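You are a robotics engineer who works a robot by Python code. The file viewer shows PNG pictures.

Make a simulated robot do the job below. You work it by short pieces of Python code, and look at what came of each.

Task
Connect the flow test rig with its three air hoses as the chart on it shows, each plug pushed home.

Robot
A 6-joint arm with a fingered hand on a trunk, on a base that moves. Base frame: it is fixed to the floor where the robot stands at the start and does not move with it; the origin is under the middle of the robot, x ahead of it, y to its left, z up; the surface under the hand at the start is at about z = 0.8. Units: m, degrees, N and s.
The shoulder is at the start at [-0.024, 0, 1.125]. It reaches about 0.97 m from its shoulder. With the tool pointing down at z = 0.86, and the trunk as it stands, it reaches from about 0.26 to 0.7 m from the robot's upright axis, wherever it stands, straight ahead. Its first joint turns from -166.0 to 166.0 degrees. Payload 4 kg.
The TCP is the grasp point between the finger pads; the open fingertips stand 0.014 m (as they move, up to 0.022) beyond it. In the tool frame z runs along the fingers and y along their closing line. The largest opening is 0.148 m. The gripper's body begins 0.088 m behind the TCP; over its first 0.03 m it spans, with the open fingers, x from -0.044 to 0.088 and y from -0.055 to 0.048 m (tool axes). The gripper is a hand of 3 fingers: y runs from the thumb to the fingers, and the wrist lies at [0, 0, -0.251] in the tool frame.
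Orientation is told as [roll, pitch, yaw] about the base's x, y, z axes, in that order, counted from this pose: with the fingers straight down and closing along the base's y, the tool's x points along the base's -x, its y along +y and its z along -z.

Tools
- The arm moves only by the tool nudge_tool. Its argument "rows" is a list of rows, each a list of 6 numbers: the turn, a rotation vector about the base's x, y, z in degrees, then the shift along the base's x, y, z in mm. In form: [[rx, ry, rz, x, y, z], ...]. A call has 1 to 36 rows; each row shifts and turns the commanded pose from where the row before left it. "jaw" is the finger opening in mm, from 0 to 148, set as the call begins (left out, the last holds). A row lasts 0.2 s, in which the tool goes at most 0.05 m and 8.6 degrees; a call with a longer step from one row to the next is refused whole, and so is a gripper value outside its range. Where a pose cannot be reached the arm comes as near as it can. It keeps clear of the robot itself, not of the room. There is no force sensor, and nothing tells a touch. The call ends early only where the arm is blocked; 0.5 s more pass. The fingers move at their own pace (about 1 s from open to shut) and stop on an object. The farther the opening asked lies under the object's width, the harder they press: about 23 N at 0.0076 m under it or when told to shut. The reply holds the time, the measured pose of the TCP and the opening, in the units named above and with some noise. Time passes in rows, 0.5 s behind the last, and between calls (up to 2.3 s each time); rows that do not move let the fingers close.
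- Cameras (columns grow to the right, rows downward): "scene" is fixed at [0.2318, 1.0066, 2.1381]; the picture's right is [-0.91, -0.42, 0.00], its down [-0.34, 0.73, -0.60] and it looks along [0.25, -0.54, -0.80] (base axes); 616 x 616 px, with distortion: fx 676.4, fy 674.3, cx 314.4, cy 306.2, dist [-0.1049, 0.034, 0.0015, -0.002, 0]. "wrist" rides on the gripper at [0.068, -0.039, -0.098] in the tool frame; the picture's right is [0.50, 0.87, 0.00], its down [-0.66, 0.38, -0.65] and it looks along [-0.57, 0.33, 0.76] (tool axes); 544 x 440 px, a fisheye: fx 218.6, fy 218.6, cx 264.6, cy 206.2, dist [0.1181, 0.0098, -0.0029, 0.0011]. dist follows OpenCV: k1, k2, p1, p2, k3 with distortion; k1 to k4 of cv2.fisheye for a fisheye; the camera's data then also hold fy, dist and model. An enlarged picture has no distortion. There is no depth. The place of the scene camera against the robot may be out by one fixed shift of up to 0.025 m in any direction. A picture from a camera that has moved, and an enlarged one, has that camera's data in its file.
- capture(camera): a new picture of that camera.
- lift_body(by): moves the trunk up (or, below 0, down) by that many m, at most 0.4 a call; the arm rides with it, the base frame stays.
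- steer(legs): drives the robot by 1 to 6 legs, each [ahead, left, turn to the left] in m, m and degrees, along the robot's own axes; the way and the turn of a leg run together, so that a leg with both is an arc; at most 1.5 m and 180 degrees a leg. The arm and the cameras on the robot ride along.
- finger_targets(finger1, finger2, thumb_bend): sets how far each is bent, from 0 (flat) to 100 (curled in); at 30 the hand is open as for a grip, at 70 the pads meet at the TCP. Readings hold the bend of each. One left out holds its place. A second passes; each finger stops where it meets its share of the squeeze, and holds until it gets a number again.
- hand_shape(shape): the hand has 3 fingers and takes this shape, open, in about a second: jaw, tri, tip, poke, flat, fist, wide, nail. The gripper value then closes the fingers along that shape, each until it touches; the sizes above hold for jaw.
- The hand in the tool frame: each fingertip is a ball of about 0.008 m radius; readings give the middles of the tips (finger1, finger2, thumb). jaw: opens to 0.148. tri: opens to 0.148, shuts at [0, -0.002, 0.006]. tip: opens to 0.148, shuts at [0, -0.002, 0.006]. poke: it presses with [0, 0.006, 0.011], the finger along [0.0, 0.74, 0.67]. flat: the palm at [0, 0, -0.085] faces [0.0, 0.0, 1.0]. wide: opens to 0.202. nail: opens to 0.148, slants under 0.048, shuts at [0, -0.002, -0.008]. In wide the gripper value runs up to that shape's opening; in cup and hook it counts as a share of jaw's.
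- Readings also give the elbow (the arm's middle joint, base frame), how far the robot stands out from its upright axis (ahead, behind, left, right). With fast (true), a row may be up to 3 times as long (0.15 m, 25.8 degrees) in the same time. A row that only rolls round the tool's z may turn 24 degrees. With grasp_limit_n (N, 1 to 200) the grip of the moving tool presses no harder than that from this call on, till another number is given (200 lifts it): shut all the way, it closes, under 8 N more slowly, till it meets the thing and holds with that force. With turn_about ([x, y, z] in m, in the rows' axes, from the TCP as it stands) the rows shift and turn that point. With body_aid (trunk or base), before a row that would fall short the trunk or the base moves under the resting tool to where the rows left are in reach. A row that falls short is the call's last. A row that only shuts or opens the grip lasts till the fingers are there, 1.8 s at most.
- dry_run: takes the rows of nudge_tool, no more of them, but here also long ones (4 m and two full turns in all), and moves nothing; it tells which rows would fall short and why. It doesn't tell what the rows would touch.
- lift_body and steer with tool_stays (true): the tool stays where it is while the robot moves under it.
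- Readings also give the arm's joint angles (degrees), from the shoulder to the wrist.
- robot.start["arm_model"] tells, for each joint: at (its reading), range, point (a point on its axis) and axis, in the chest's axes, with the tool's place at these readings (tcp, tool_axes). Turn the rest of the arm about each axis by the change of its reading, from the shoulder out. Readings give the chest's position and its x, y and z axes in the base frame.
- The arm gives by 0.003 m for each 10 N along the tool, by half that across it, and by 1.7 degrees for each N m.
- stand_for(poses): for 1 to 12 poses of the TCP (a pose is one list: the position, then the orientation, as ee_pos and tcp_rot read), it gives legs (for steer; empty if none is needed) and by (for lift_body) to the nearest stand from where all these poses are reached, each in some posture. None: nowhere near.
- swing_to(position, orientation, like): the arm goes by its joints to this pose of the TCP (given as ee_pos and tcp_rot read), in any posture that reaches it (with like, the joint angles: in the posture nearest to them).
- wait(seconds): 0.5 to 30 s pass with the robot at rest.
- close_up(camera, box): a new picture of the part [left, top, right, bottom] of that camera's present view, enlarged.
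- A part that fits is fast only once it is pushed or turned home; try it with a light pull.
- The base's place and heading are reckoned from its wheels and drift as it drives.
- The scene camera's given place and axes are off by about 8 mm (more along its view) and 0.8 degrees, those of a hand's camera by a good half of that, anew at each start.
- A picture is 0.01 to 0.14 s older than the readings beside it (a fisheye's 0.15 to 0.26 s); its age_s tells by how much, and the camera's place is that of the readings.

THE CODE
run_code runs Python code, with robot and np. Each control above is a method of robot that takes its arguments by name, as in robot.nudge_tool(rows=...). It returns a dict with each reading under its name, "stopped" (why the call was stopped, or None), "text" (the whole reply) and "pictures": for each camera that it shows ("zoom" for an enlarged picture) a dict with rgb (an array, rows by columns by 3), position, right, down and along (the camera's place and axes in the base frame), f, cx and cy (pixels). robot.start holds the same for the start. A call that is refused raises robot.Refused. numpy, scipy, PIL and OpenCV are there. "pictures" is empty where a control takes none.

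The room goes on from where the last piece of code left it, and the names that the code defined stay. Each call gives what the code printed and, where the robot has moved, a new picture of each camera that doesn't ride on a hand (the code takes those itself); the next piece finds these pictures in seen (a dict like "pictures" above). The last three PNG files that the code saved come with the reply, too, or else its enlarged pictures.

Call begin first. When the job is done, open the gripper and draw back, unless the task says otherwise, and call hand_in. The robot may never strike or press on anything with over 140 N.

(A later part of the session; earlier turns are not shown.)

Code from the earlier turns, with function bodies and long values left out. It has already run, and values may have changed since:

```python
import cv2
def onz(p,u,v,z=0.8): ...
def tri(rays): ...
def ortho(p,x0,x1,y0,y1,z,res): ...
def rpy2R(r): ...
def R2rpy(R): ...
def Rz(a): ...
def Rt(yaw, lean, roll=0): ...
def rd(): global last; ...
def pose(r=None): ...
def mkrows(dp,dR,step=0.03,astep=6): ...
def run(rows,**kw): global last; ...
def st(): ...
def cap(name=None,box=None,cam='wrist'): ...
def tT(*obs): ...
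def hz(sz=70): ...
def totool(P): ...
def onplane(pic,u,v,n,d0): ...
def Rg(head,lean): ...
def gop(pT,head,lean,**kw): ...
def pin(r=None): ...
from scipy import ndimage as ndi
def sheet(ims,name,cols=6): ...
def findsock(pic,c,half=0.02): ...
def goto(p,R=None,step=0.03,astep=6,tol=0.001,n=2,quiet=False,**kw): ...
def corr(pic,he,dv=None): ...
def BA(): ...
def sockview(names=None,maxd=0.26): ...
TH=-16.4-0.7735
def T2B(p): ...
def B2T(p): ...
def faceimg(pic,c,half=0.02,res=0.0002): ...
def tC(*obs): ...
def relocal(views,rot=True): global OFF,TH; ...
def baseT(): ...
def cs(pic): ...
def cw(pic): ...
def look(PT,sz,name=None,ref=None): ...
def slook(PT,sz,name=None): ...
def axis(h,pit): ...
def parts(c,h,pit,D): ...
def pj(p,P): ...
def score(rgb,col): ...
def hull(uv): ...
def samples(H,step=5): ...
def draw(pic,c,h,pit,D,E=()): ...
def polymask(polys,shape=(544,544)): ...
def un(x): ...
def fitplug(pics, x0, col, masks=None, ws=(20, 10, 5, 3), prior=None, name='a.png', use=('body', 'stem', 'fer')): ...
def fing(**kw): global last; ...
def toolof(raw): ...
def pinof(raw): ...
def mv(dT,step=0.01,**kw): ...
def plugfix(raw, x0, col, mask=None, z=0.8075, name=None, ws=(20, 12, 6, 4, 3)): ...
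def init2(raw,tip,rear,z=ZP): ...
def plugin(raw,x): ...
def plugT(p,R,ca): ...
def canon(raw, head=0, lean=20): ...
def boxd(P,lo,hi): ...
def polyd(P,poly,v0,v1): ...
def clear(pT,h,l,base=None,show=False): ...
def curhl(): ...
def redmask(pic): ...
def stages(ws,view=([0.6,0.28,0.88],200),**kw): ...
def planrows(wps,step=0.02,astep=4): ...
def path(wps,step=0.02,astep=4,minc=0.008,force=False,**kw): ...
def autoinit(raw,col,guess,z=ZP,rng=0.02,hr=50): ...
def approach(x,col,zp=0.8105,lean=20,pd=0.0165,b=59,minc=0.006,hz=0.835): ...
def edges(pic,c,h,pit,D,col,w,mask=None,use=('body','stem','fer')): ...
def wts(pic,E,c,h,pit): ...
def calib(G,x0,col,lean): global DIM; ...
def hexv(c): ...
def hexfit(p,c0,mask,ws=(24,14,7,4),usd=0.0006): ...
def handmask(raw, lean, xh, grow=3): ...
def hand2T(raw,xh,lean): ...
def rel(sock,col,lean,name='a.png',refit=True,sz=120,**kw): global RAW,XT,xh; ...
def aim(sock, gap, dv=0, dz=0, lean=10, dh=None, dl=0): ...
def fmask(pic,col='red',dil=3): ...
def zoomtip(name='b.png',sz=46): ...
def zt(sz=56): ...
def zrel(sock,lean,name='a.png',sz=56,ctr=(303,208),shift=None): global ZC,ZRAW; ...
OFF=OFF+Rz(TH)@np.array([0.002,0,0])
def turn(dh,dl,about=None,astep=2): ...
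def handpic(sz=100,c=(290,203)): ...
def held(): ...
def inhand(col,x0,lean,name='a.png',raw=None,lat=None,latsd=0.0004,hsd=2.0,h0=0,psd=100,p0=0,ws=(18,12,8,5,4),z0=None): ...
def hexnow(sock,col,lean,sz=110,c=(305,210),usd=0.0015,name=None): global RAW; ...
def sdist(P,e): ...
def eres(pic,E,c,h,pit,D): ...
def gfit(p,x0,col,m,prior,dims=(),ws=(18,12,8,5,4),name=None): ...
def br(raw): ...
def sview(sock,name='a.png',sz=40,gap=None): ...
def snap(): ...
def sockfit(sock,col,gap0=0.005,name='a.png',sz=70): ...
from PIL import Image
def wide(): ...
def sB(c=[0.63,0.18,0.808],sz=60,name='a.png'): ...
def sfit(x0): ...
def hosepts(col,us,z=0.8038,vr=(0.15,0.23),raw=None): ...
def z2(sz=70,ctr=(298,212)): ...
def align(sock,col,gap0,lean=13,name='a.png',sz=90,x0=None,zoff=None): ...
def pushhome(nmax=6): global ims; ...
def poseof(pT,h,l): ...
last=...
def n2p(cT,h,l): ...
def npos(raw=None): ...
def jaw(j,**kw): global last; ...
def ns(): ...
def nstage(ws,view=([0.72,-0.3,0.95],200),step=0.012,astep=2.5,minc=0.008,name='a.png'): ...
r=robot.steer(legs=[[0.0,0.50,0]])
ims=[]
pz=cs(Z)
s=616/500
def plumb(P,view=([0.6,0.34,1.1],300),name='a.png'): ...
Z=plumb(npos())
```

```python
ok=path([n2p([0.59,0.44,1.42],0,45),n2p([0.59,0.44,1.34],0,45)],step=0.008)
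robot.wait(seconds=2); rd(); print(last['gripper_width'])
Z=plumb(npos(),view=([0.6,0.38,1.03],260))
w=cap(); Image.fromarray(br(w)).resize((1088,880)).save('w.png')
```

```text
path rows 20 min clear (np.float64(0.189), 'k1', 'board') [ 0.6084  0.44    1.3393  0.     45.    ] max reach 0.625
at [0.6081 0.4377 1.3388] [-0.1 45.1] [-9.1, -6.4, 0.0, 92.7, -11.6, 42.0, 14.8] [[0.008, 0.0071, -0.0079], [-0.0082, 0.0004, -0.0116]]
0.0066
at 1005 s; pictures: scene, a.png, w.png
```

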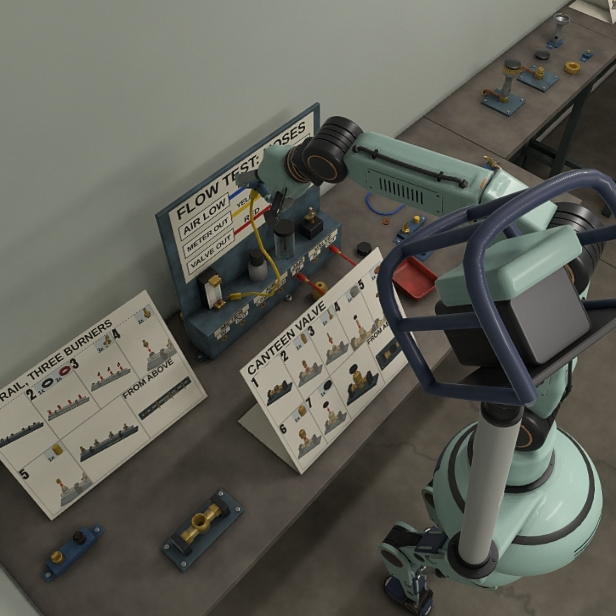

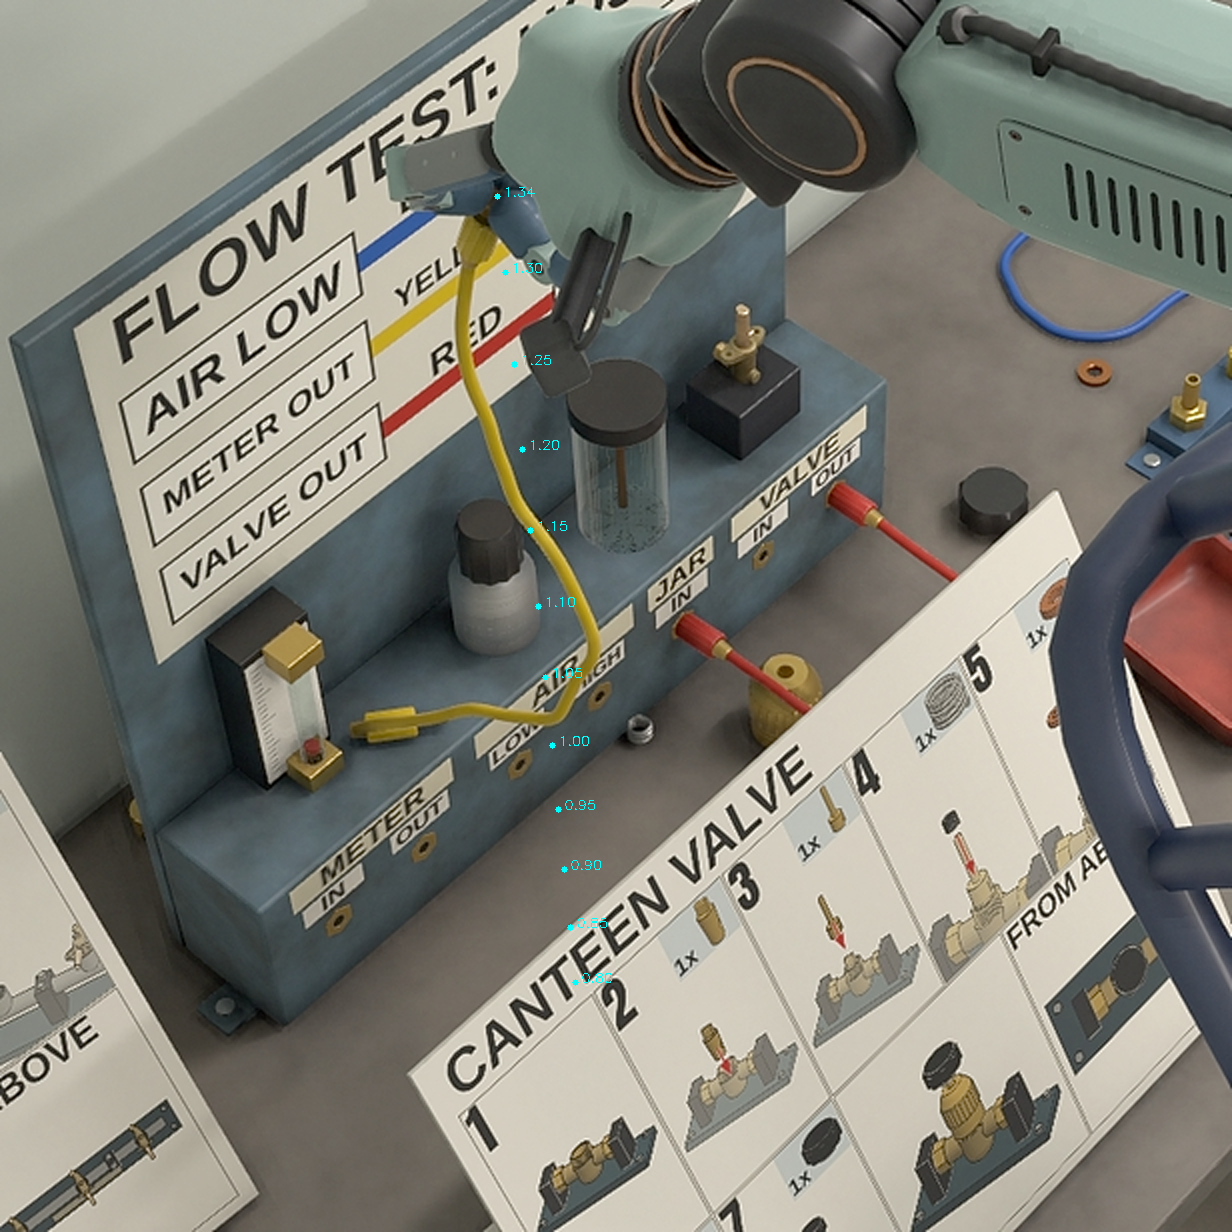

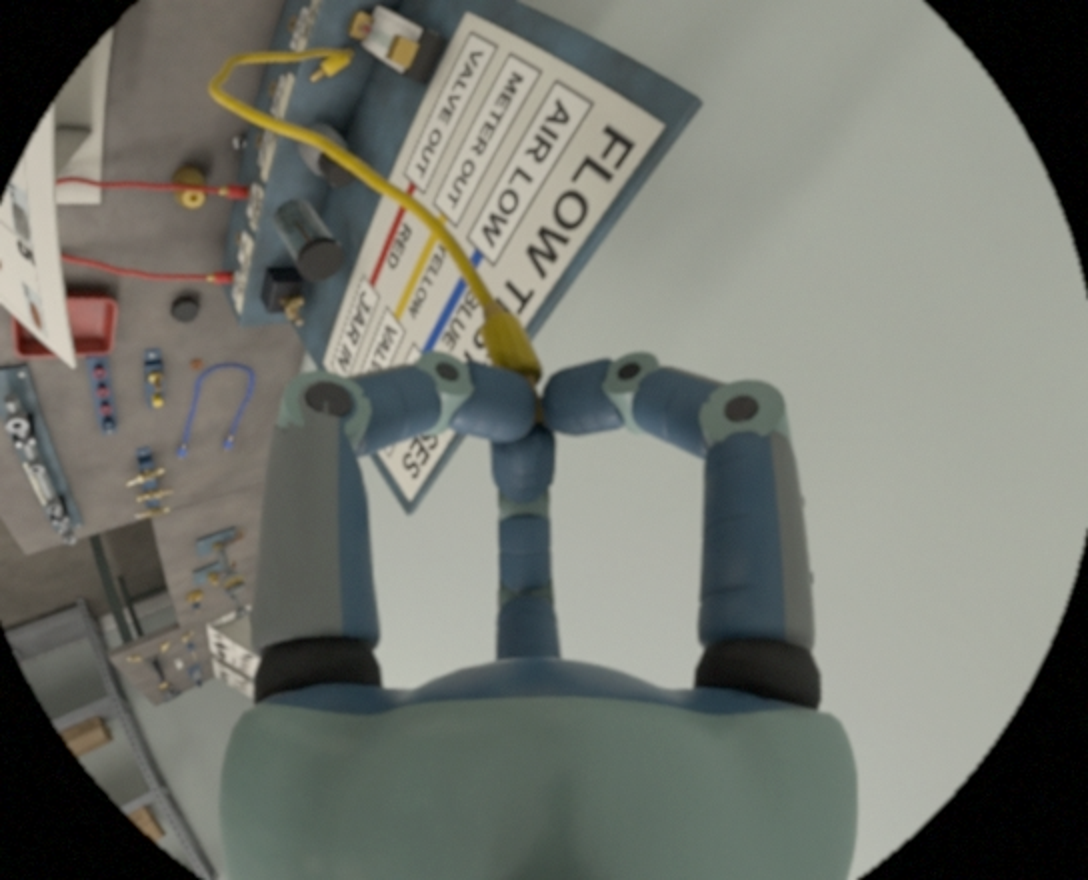

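```python
ok=path([n2p([0.57,0.47,1.18],0,25),n2p([0.57,0.49,1.05],0,10),n2p([0.58,0.50,0.94],0,4),n2p([0.605,0.505,0.865],0,4)],step=0.035,astep=5,minc=0.01)
print(last['gripper_width'])
Z=slook([0.6,0.42,0.88],200); Image.fromarray(br(Z)).resize((1000,1000),Image.LANCZOS).save('s.png')
w=cap(); Image.fromarray(br(w)).resize((1088,880)).save('w.png')
```

```text
path rows 16 min clear (np.float64(0.019), 'cam', 'easel') [0.5912 0.4975 0.9553 0.     5.5   ] max reach 0.573
at [0.6193 0.5041 0.8519] [-0.  4.] [-11.8, 42.9, 0.0, 87.2, -4.0, 38.6, 15.4] [[0.0044, 0.0036, -0.0075], [-0.0062, 0.0013, -0.0079]]
0.0
at 1009 s; pictures: scene, s.png, w.png
```

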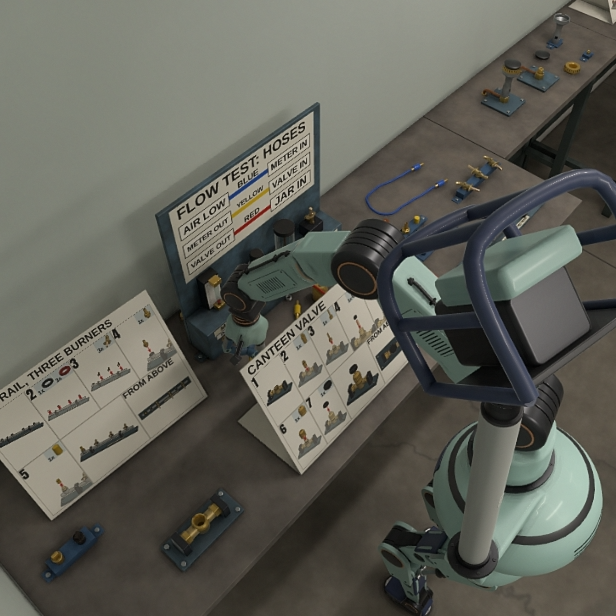

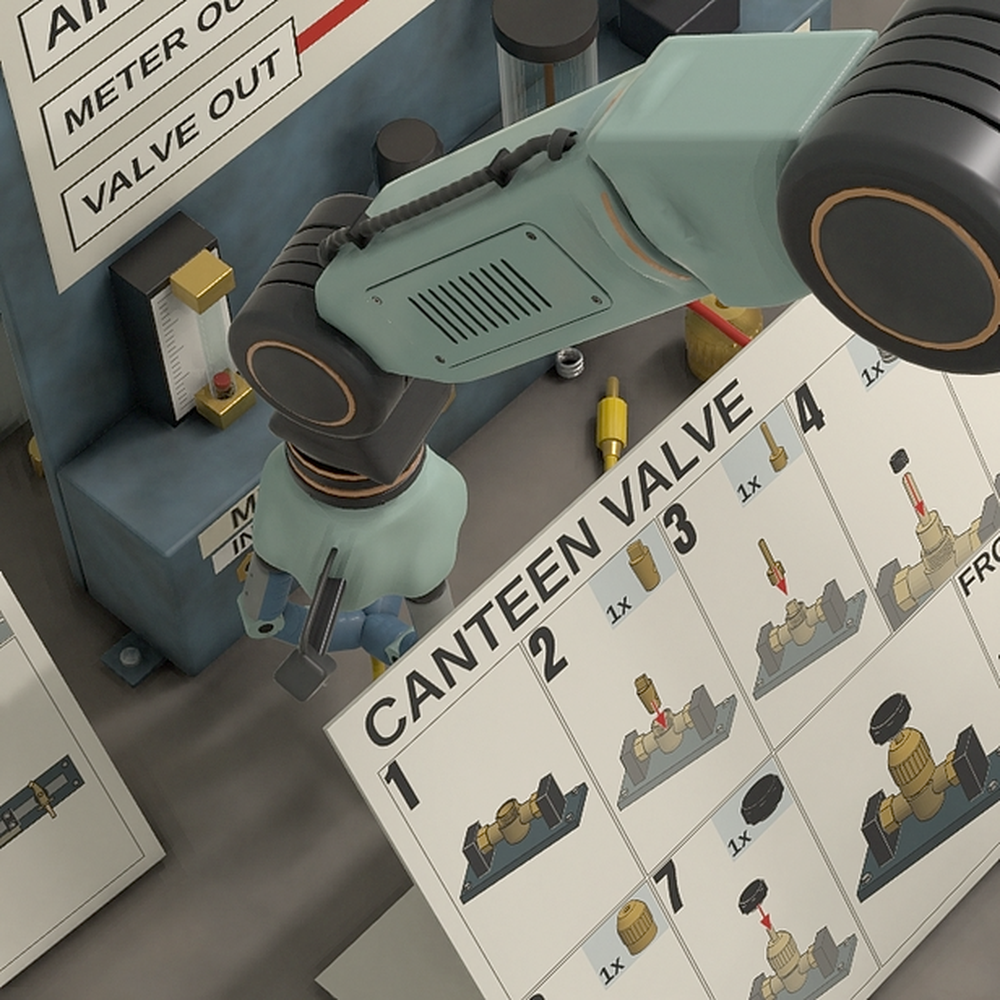

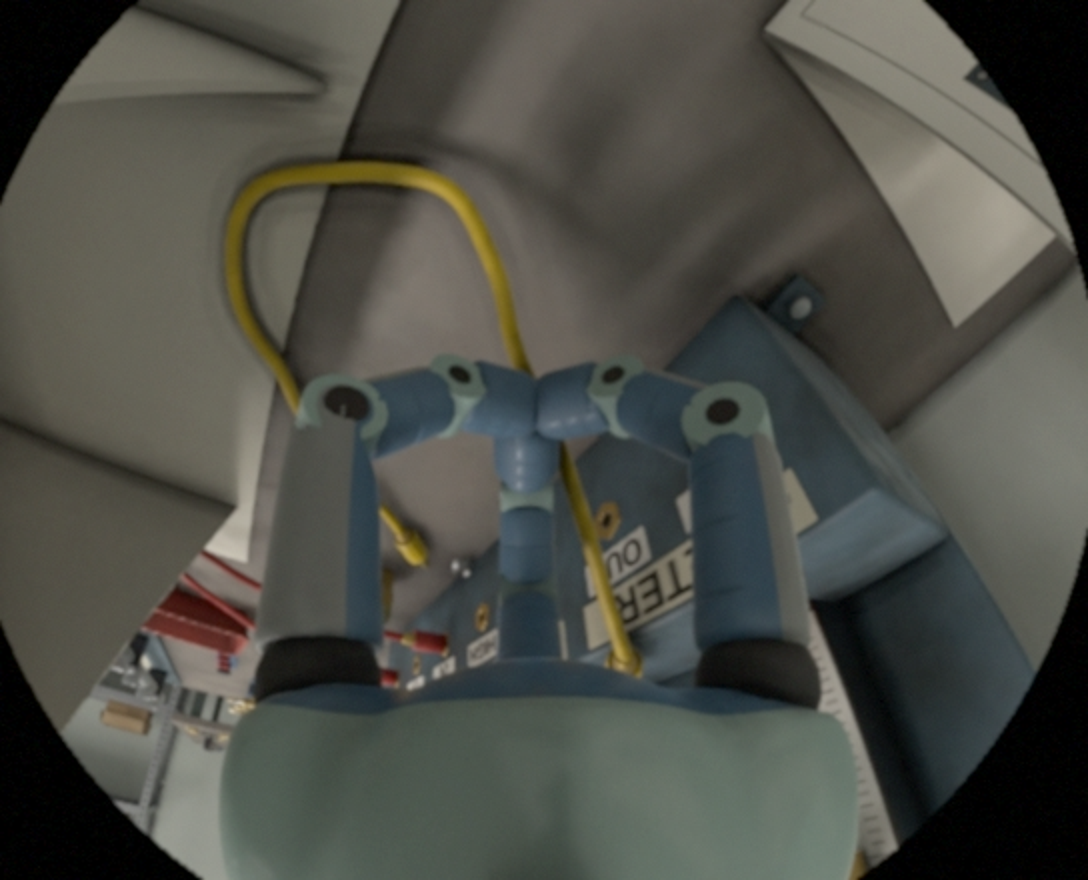

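```python
ok=path([n2p([0.595,0.51,0.93],0,3),n2p([0.585,0.46,0.99],0,3)],step=0.015,minc=0.006)
last=robot.nudge_tool(rows=[[0]*6],jaw=40,grasp_limit_n=200)
fing(finger1=55,finger2=55,thumb_bend=40); fing(thumb_bend=100); rd()
Z=slook([0.6,0.42,0.88],200); Image.fromarray(br(Z)).resize((1000,1000),Image.LANCZOS).save('s.png')
w=cap(); Image.fromarray(br(w)).resize((1088,880)).save('w.png')
```

```text
path rows 11 min clear (np.float64(0.035), 'cam', 'easel') [0.6032 0.485  0.9472 0.     3.    ] max reach 0.572
at [0.5967 0.4636 0.9793] [-0.   3.1] [-8.0, 27.8, 0.0, 91.1, -1.5, 50.4, 9.6] [[0.0044, 0.0036, -0.0075], [-0.0062, 0.0013, -0.0079]]
fing [58.0, 57.0, 42.0] [[0.027, 0.0171, 0.0028], [-0.0278, 0.0163, 0.0037]] None
fing [55.0, 55.0, 76.0] [[0.0309, 0.0176, 0.0061], [-0.0311, 0.0175, 0.0062]] None
at 1017 s; pictures: scene, s.png, w.png
```

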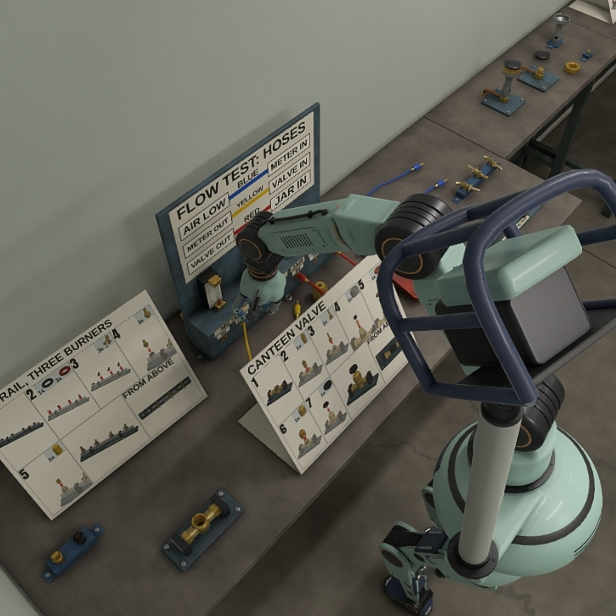

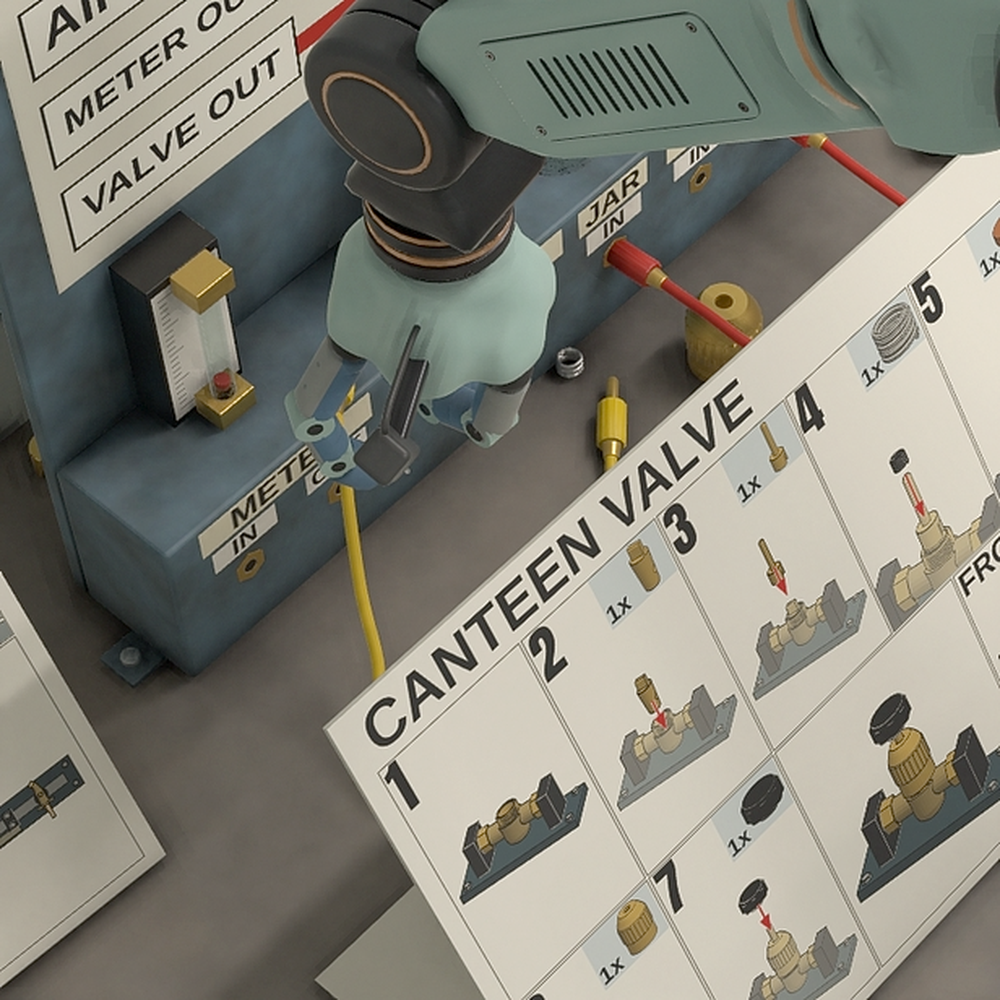

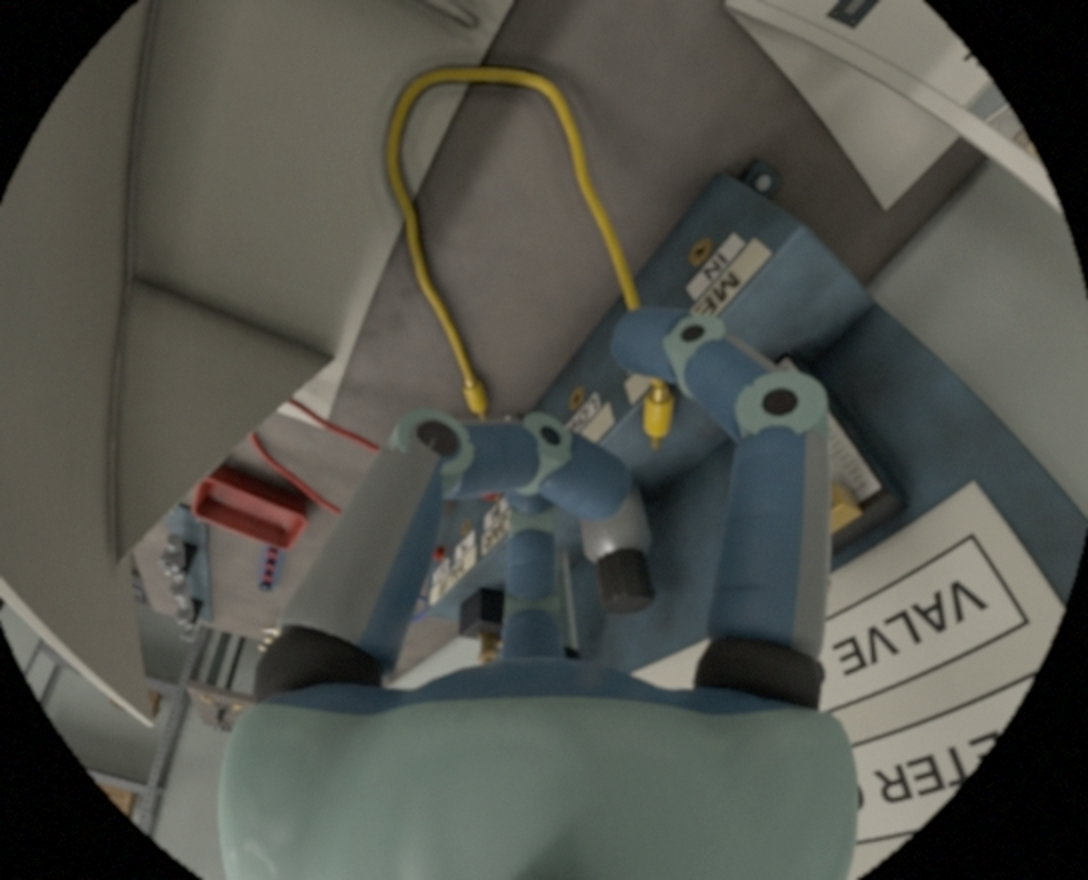

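```python
fing(thumb_bend=100)
print(TH,OFF)
```

```text
fing [55.0, 55.0, 100.0] [[0.0309, 0.0176, 0.0061], [-0.0311, 0.0175, 0.0062]] None
-17.26261093460539 [ 0.     -0.0016  0.    ]
at 1018 s; pictures: scene
```

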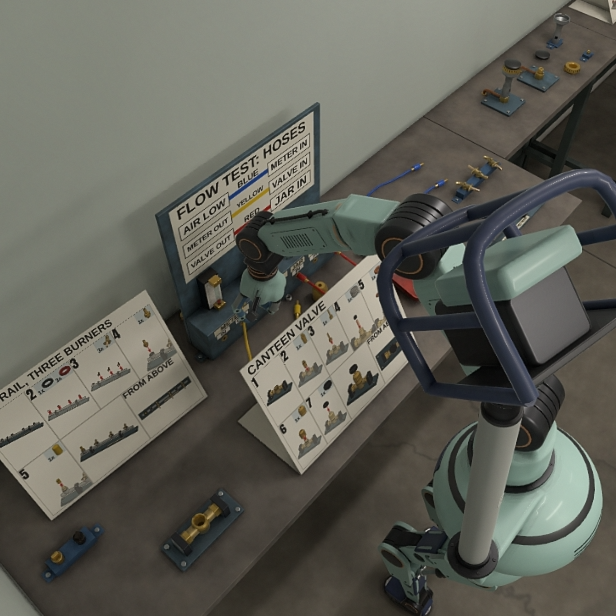

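```python
fing(finger1=58,finger2=58)
views=[];allims=[]
for q in [[0.60,0.385,0.92,0,5],[0.61,0.36,0.885,-25,5],[0.61,0.31,0.89,10,8]]:
    if not path([q],step=0.015,minc=0.012): break
    v,im=sockview(['MI','MO','AL','AH','VI']); print(list(v['obs'])); views.append(v); allims+=im
sheet(allims,'a.png',7)
relocal(views); print(pin(),baseT())
```

```text
fing [57.0, 57.0, 100.0] [[0.0288, 0.0159, 0.0065], [-0.0271, 0.0158, 0.0057]] None
path rows 7 min clear (np.float64(0.028), 'cam', 'easel') [ 0.5986  0.4187  0.9454 -0.016   4.1857] max reach 0.554
at [0.6    0.3829 0.9194] [-0.   4.7] [0.5, 31.8, 0.0, 95.5, 0.1, 40.4, 0.1] [[0.0288, 0.0159, 0.0065], [-0.0271, 0.0158, 0.0057]]
['MI', 'MO']
path rows 7 min clear (np.float64(0.035), 'k1', 'block') [  0.61    0.36    0.885 -25.      5.   ] max reach 0.549
at [0.6112 0.3617 0.8846] [-24.8   5.4] [1.4, 36.4, 0.0, 93.4, -3.4, 37.7, 26.8] [[0.0288, 0.0159, 0.0065], [-0.0271, 0.0158, 0.0057]]
['MO', 'AL', 'AH']
path rows 9 min clear (np.float64(0.037), 'k1', 'block') [  0.611    0.356    0.8852 -20.9666   5.6889] max reach 0.546
at [0.6103 0.3059 0.8899] [9.9 7.7] [9.3, 35.3, 0.0, 95.3, 5.9, 34.6, -23.1] [[0.0288, 0.0159, 0.0065], [-0.0271, 0.0158, 0.0057]]
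['MO', 'AL']
reloc d [0.001  0.001  0.0001] dth -0.09353166240471388 sd [0.0006 0.0005 0.0005] 0.14122292326822297 cost 2.4422639130564168 TH -17.356142597010106 OFF [0.0009 0.0006 0.0001]
[0.6096 0.3047 0.8897] (array([0.0542, 0.3766]), np.float64(0.7561425970101041))
at 1028 s; pictures: scene, a.png
```

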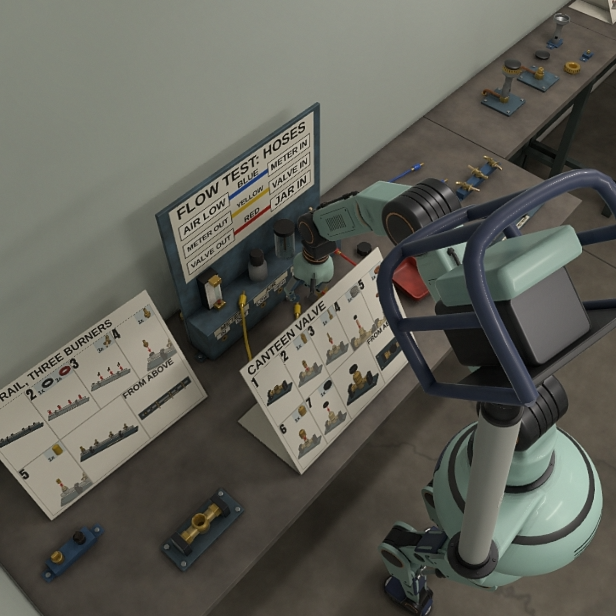

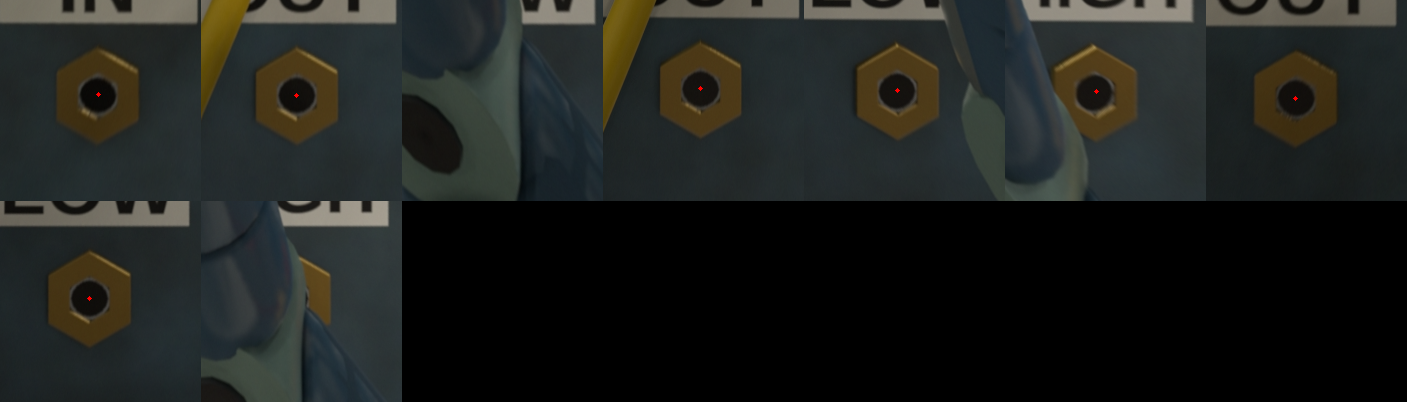

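```python
Z=slook([0.65,0.46,0.88],90); pz=cs(Z)
ok=path([[0.60,0.385,0.93,0,5]],step=0.02,minc=0.012)
W=look([0.64,0.46,0.88],260); pw=cw(W)
def curve3d(pz,pw,col,rows,zr=(0.80,0.94)):
    s1=score(pz['rgb'],col); s2=cv2.GaussianBlur(score(pw['rgb'],col),(0,0),2); out=[]
    for r,c0,c1 in rows:
        seg=s1[r,c0:c1]; m=seg>0.6*seg.max(); c=c0+(np.arange(len(seg))[m]).mean()
        zs=np.arange(zr[0],zr[1],0.0005); P=np.array([onz(pz,c,r,z) for z in zs]); uv=pj(pw,P)
        s=ndi.map_coordinates(s2,[uv[:,1],uv[:,0]],order=1); k=s>0.7*s.max()
        out.append(np.r_[B2T(P[k].mean(0)),k.sum(),s.max(),r,c])
    return np.array(out)
Image.fromarray(np.hstack([br(Z),cv2.resize(br(W),(616,616))])).save('a.png')
```

```text
path rows 5 min clear (np.float64(0.03), 'cam', 'easel') [0.6   0.385 0.93  0.    5.   ] max reach 0.54
at [0.6003 0.3862 0.9295] [0.5 5.2] [0.3, 30.6, 0.0, 95.4, 0.6, 41.2, -0.2] [[0.0288, 0.0159, 0.0065], [-0.0271, 0.0158, 0.0057]]
at 1030 s; pictures: scene, a.png
```

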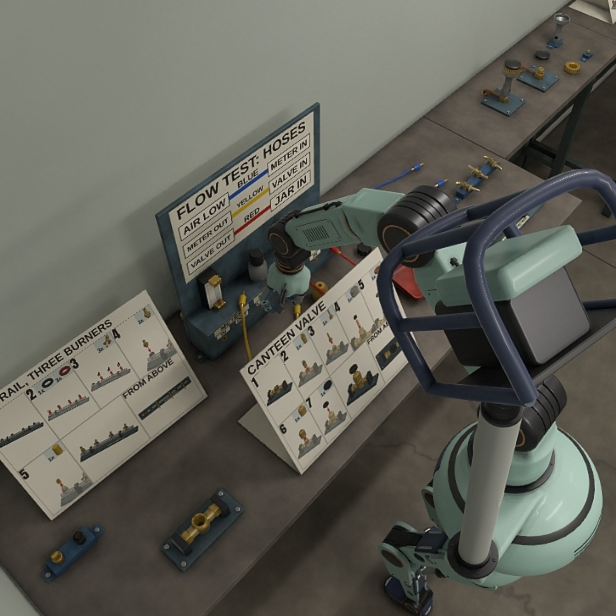

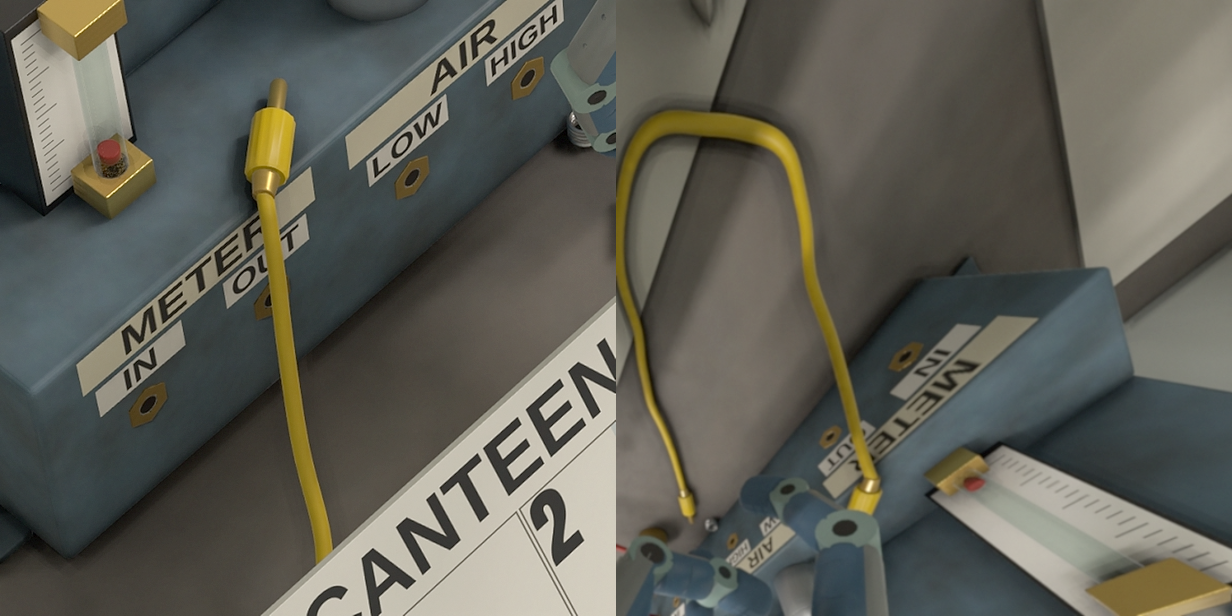

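```python
C=curve3d(pz,pw,'yellow',[(r,240,350) for r in range(200,560,30)]); print(C.round(4))
x0=np.r_[B2T(onz(pz,275,112,0.9185)),-50,0]; xT=plugfix(Z,x0,'yellow',None,0.9185,name='a.png')
```

```text
[[  0.6764   0.4501   0.9091  22.       0.2587 200.     265.    ]
 [  0.6701   0.4548   0.9024  23.       0.2826 230.     270.    ]
 [  0.6642   0.4595   0.8954  19.       0.271  260.     274.5   ]
 [  0.6587   0.4644   0.8881  18.       0.275  290.     277.5   ]
 [  0.6523   0.4697   0.8821  18.       0.2724 320.     281.5   ]
 [  0.6458   0.475    0.8761  18.       0.2782 350.     285.5   ]
 [  0.6401   0.4799   0.8691  20.       0.2803 380.     289.    ]
 [  0.6332   0.4851   0.8634  19.       0.2781 410.     294.    ]
 [  0.6267   0.49     0.8571  18.       0.2792 440.     299.    ]
 [  0.6197   0.4947   0.8509  17.       0.2865 470.     305.5   ]
 [  0.6124   0.4989   0.8446  18.       0.2836 500.     313.5   ]
 [  0.6047   0.5037   0.8394  19.       0.2901 530.     321.    ]]
plug [0.6933 0.4276 0.9185] -51.33865335399827 n 49 med 0.7470002875995334 mean 0.06907099660349346
at 1030 s; pictures: a.png
```

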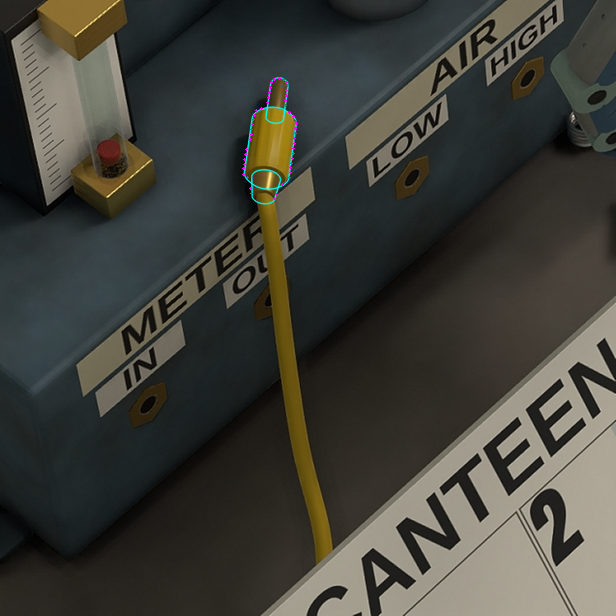

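```python
Pg=np.array([0.6295,0.4885,0.869])
clear(Pg,-38,12,show=True)
ok=path([[0.61,0.47,0.94,-20,8],[0.62,0.495,0.92,-38,12],[0.625,0.492,0.89,-38,12]],step=0.012,minc=0.006)
W2=handpic(160,(290,200)); pw2=cw(W2)
C=curve3d(pz,pw2,'yellow',[(r,240,350) for r in range(290,530,30)]); print(C.round(4))
Image.fromarray(br(W2)).save('a.png')
```

```text
reach 0.568 [(np.float64(0.009), 'k1', 'block'), (np.float64(0.015), 'k1', 'items'), (np.float64(0.032), 'palm', 'items')]
path rows 16 min clear (np.float64(0.019), 'k1', 'items') [  0.625   0.492   0.89  -38.     12.   ] max reach 0.565
at [0.6251 0.4912 0.8927] [-38.1  11.9] [-15.0, 38.4, 0.0, 89.4, -18.4, 39.1, 67.5] [[0.0288, 0.0159, 0.0065], [-0.0271, 0.0158, 0.0057]]
[[  0.6578   0.4651   0.8896  18.       0.2656 290.     277.5   ]
 [  0.6518   0.47     0.8829  19.       0.2723 320.     281.5   ]
 [  0.6455   0.4752   0.8766  18.       0.2855 350.     285.5   ]
 [  0.6391   0.4807   0.8709  19.       0.2898 380.     289.    ]
 [  0.6328   0.4854   0.8641  18.       0.2986 410.     294.    ]
 [  0.6261   0.4905   0.8581  18.       0.2942 440.     299.    ]
 [  0.6189   0.4953   0.8524  19.       0.298  470.     305.5   ]
 [  0.6115   0.4996   0.8464  19.       0.3083 500.     313.5   ]]
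at 1034 s; pictures: scene, a.png
```

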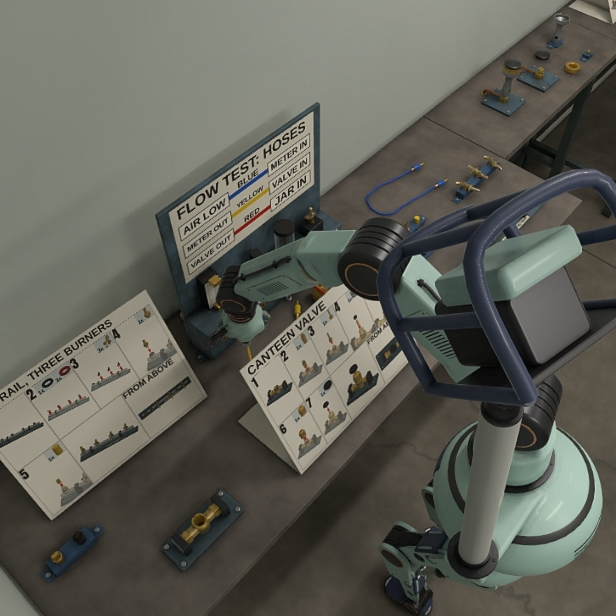

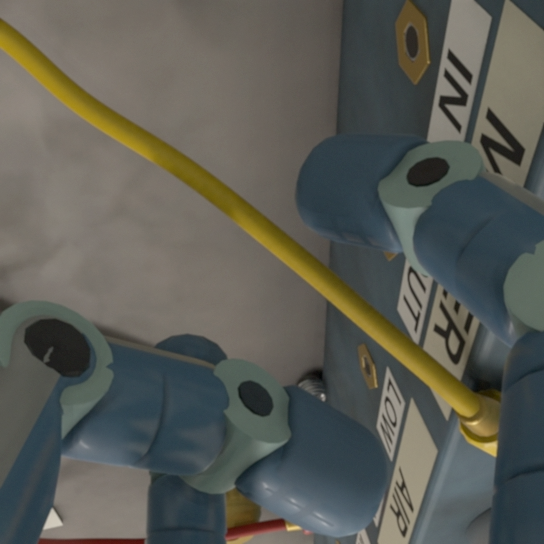

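```python
fing(finger1=61,finger2=61)
Pg=np.array([0.6305,0.4872,0.8595]); clear(Pg,-37,15,show=True)
ims=[]
ok=path([[0.628,0.489,0.875,-37,15],[*Pg,-37,15]],step=0.006,minc=0.005); snap()
if ok:
    fing(finger1=71,finger2=71); rd(); snap()
ims.append(cv2.resize(br(slook([0.65,0.46,0.88],90)),(544,544)))
sheet(ims,'a.png',3)
```

```text
fing [61.0, 61.0, 100.0] [[0.0218, 0.0119, 0.0063], [-0.0207, 0.0128, 0.0059]] None
reach 0.56 [(np.float64(0.009), 'k1', 'block'), (np.float64(0.016), 'k1', 'items'), (np.float64(0.033), 'tt', 'block')]
path rows 7 min clear (np.float64(0.009), 'k1', 'block') [  0.6305   0.4872   0.8595 -37.      15.    ] max reach 0.563
at [0.6301 0.4878 0.8585] [-37.1  14.9] [-15.3, 41.7, 0.0, 90.3, -25.3, 34.1, 73.1] [[0.0218, 0.0119, 0.0063], [-0.0207, 0.0128, 0.0059]]
[0.6301 0.4878 0.8585] [-37.1  14.9] [[0.0218, 0.0119, 0.0063], [-0.0207, 0.0128, 0.0059]]
fing [69.0, 68.0, 100.0] [[0.0092, 0.0042, 0.0054], [-0.0102, 0.0039, 0.0075]] None
[0.6301 0.4878 0.8585] [-37.1  14.9] [[0.0092, 0.0042, 0.0054], [-0.0102, 0.0039, 0.0075]]
at 1039 s; pictures: scene, a.png
```

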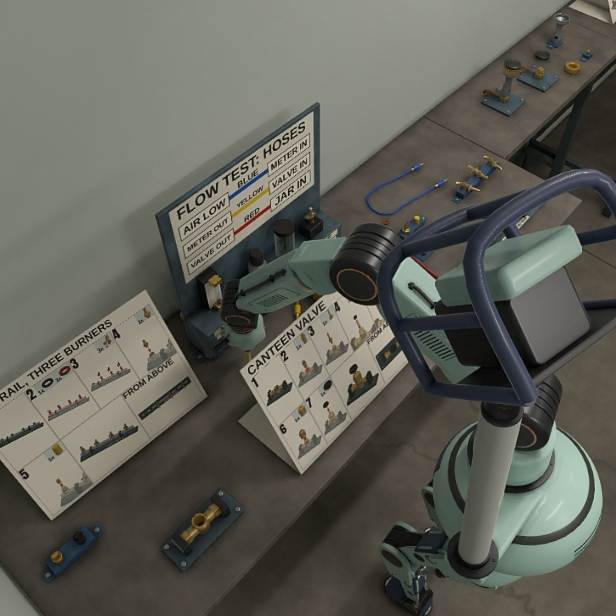

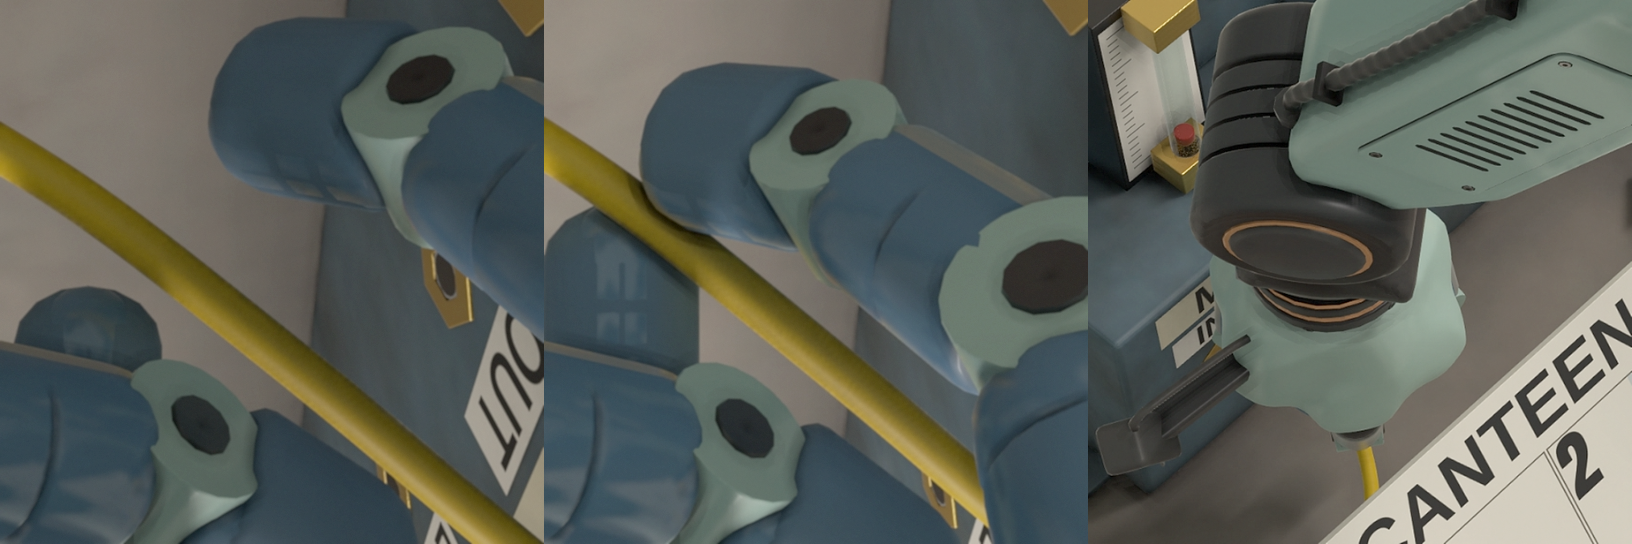

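```python
def wpic(): return cv2.resize(br(cap())[20:420,100:500],(600,600),interpolation=cv2.INTER_CUBIC)
ims=[]
for q in [[0.615,0.487,0.864,-34,11],[0.600,0.485,0.866,-30,7],[0.585,0.48,0.866,-24,2]]:
    ok=path([q],step=0.004,astep=1.5,minc=0.005); ims.append(wpic())
    if not ok or not held(): break
sheet(ims,'a.png',3)
```

```text
path rows 5 min clear (np.float64(0.012), 'k1', 'block') [  0.6271   0.4876   0.8596 -36.5151  14.12  ] max reach 0.559
at [0.6162 0.4872 0.8639] [-33.8  11.1] [-14.0, 39.8, 0.0, 92.2, -17.9, 34.4, 62.8] [[0.0092, 0.0042, 0.0054], [-0.0102, 0.0039, 0.0075]]
path rows 5 min clear (np.float64(0.026), 'k1', 'block') [  0.6129   0.4867   0.8643 -33.0751  10.2801] max reach 0.553
at [0.6001 0.4852 0.8659] [-30.3   7. ] [-12.6, 38.6, 0.0, 93.5, -11.0, 35.8, 52.3] [[0.0092, 0.0042, 0.0054], [-0.0094, 0.0028, 0.0068]]
path rows 6 min clear (np.float64(0.04), 'k1', 'block') [  0.5976   0.4843   0.8659 -29.2865   6.1667] max reach 0.548
at [0.5824 0.4793 0.8661] [-23.8   2.1] [-10.9, 38.2, 0.0, 93.8, -4.8, 39.2, 39.3] [[0.0092, 0.0042, 0.0054], [-0.0094, 0.0028, 0.0068]]
at 1045 s; pictures: scene, a.png
```

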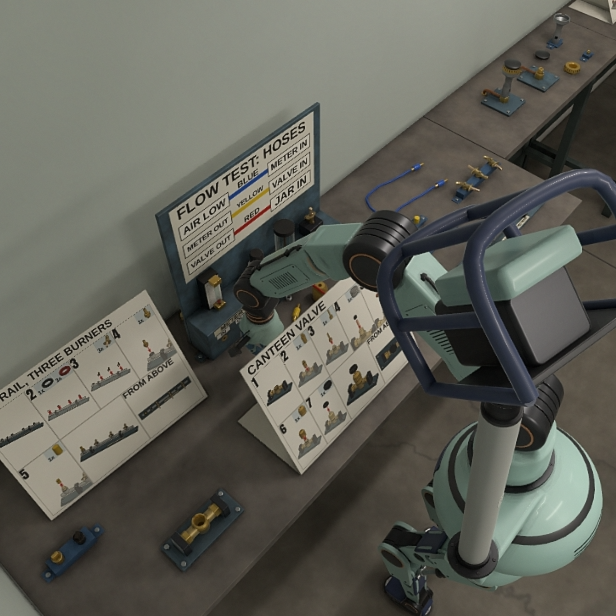

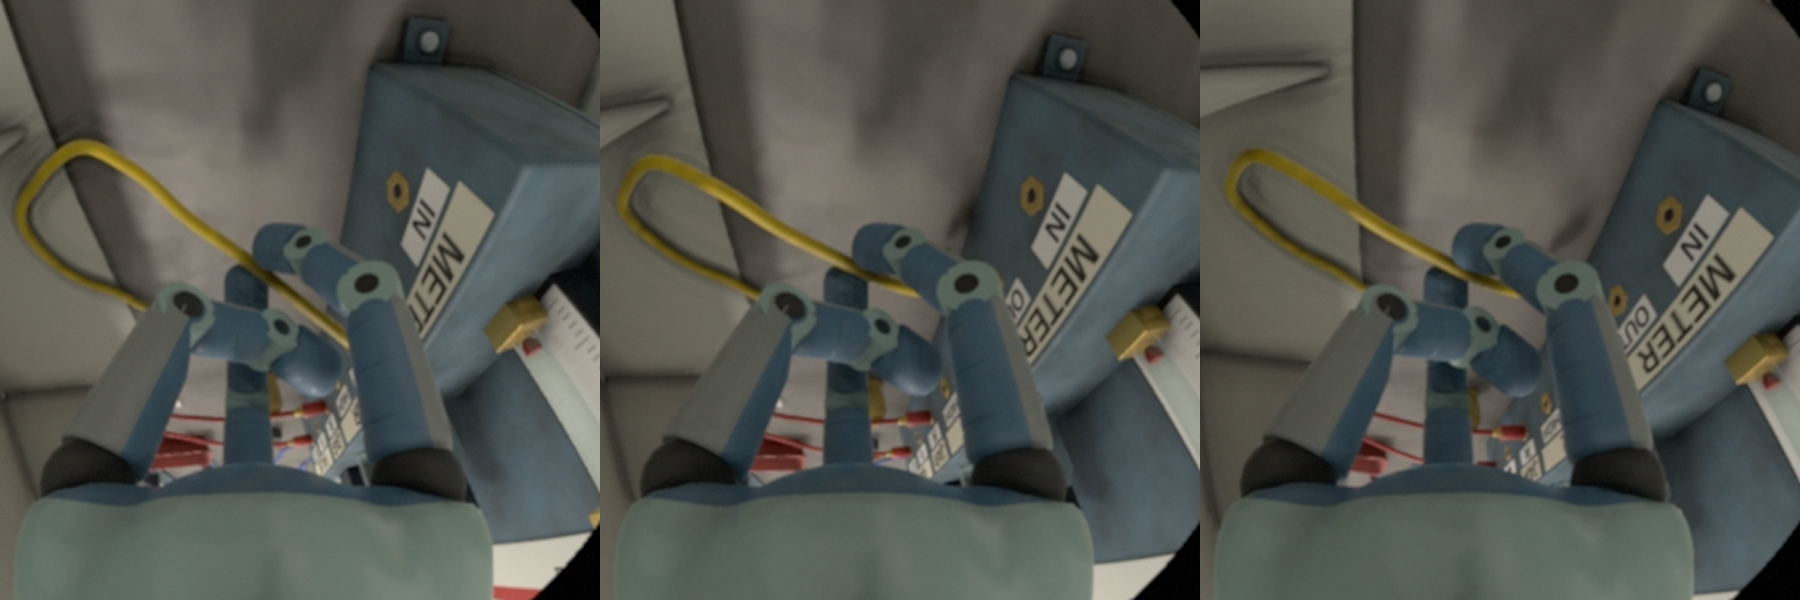

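```python
ims=[];sc_=[]
for q in [[0.578,0.476,0.853,-20,0],[0.562,0.472,0.838,-16,-6],[0.548,0.468,0.820,-12,-12]]:
    ok=path([q],step=0.004,astep=1.5,minc=0.003); ims.append(wpic()); sc_.append(cv2.resize(br(slook([0.63,0.43,0.83],110)),(600,600)))
    if not ok or not held(): break
sheet(ims+sc_,'a.png',3)
```

```text
path rows 4 min clear (np.float64(0.041), 'flange', 'easel') [  0.5813   0.4785   0.8628 -22.8829   1.5751] max reach 0.547
at [0.5781 0.4759 0.8542] [-20.2  -0.1] [-9.7, 39.6, 0.0, 93.4, -1.9, 39.6, 32.0] [[0.0092, 0.0042, 0.0054], [-0.0094, 0.0028, 0.0068]]
path rows 6 min clear (np.float64(0.032), 'kt', 'easel') [  0.562   0.472   0.838 -16.     -6.   ] max reach 0.555
at [0.5644 0.4735 0.8364] [-15.6  -6. ] [-8.4, 42.2, 0.0, 91.4, 2.4, 44.2, 23.0] [[0.0092, 0.0042, 0.0054], [-0.0094, 0.0028, 0.0068]]
path rows 6 min clear (np.float64(0.017), 'kt', 'easel') [  0.548   0.468   0.82  -12.    -12.   ] max reach 0.568
at [0.5468 0.4677 0.8203] [-12.1 -12.2] [-7.2, 45.4, 0.0, 88.6, 4.3, 50.0, 16.9] [[0.0092, 0.0042, 0.0054], [-0.0094, 0.0028, 0.0068]]
at 1051 s; pictures: scene, a.png
```

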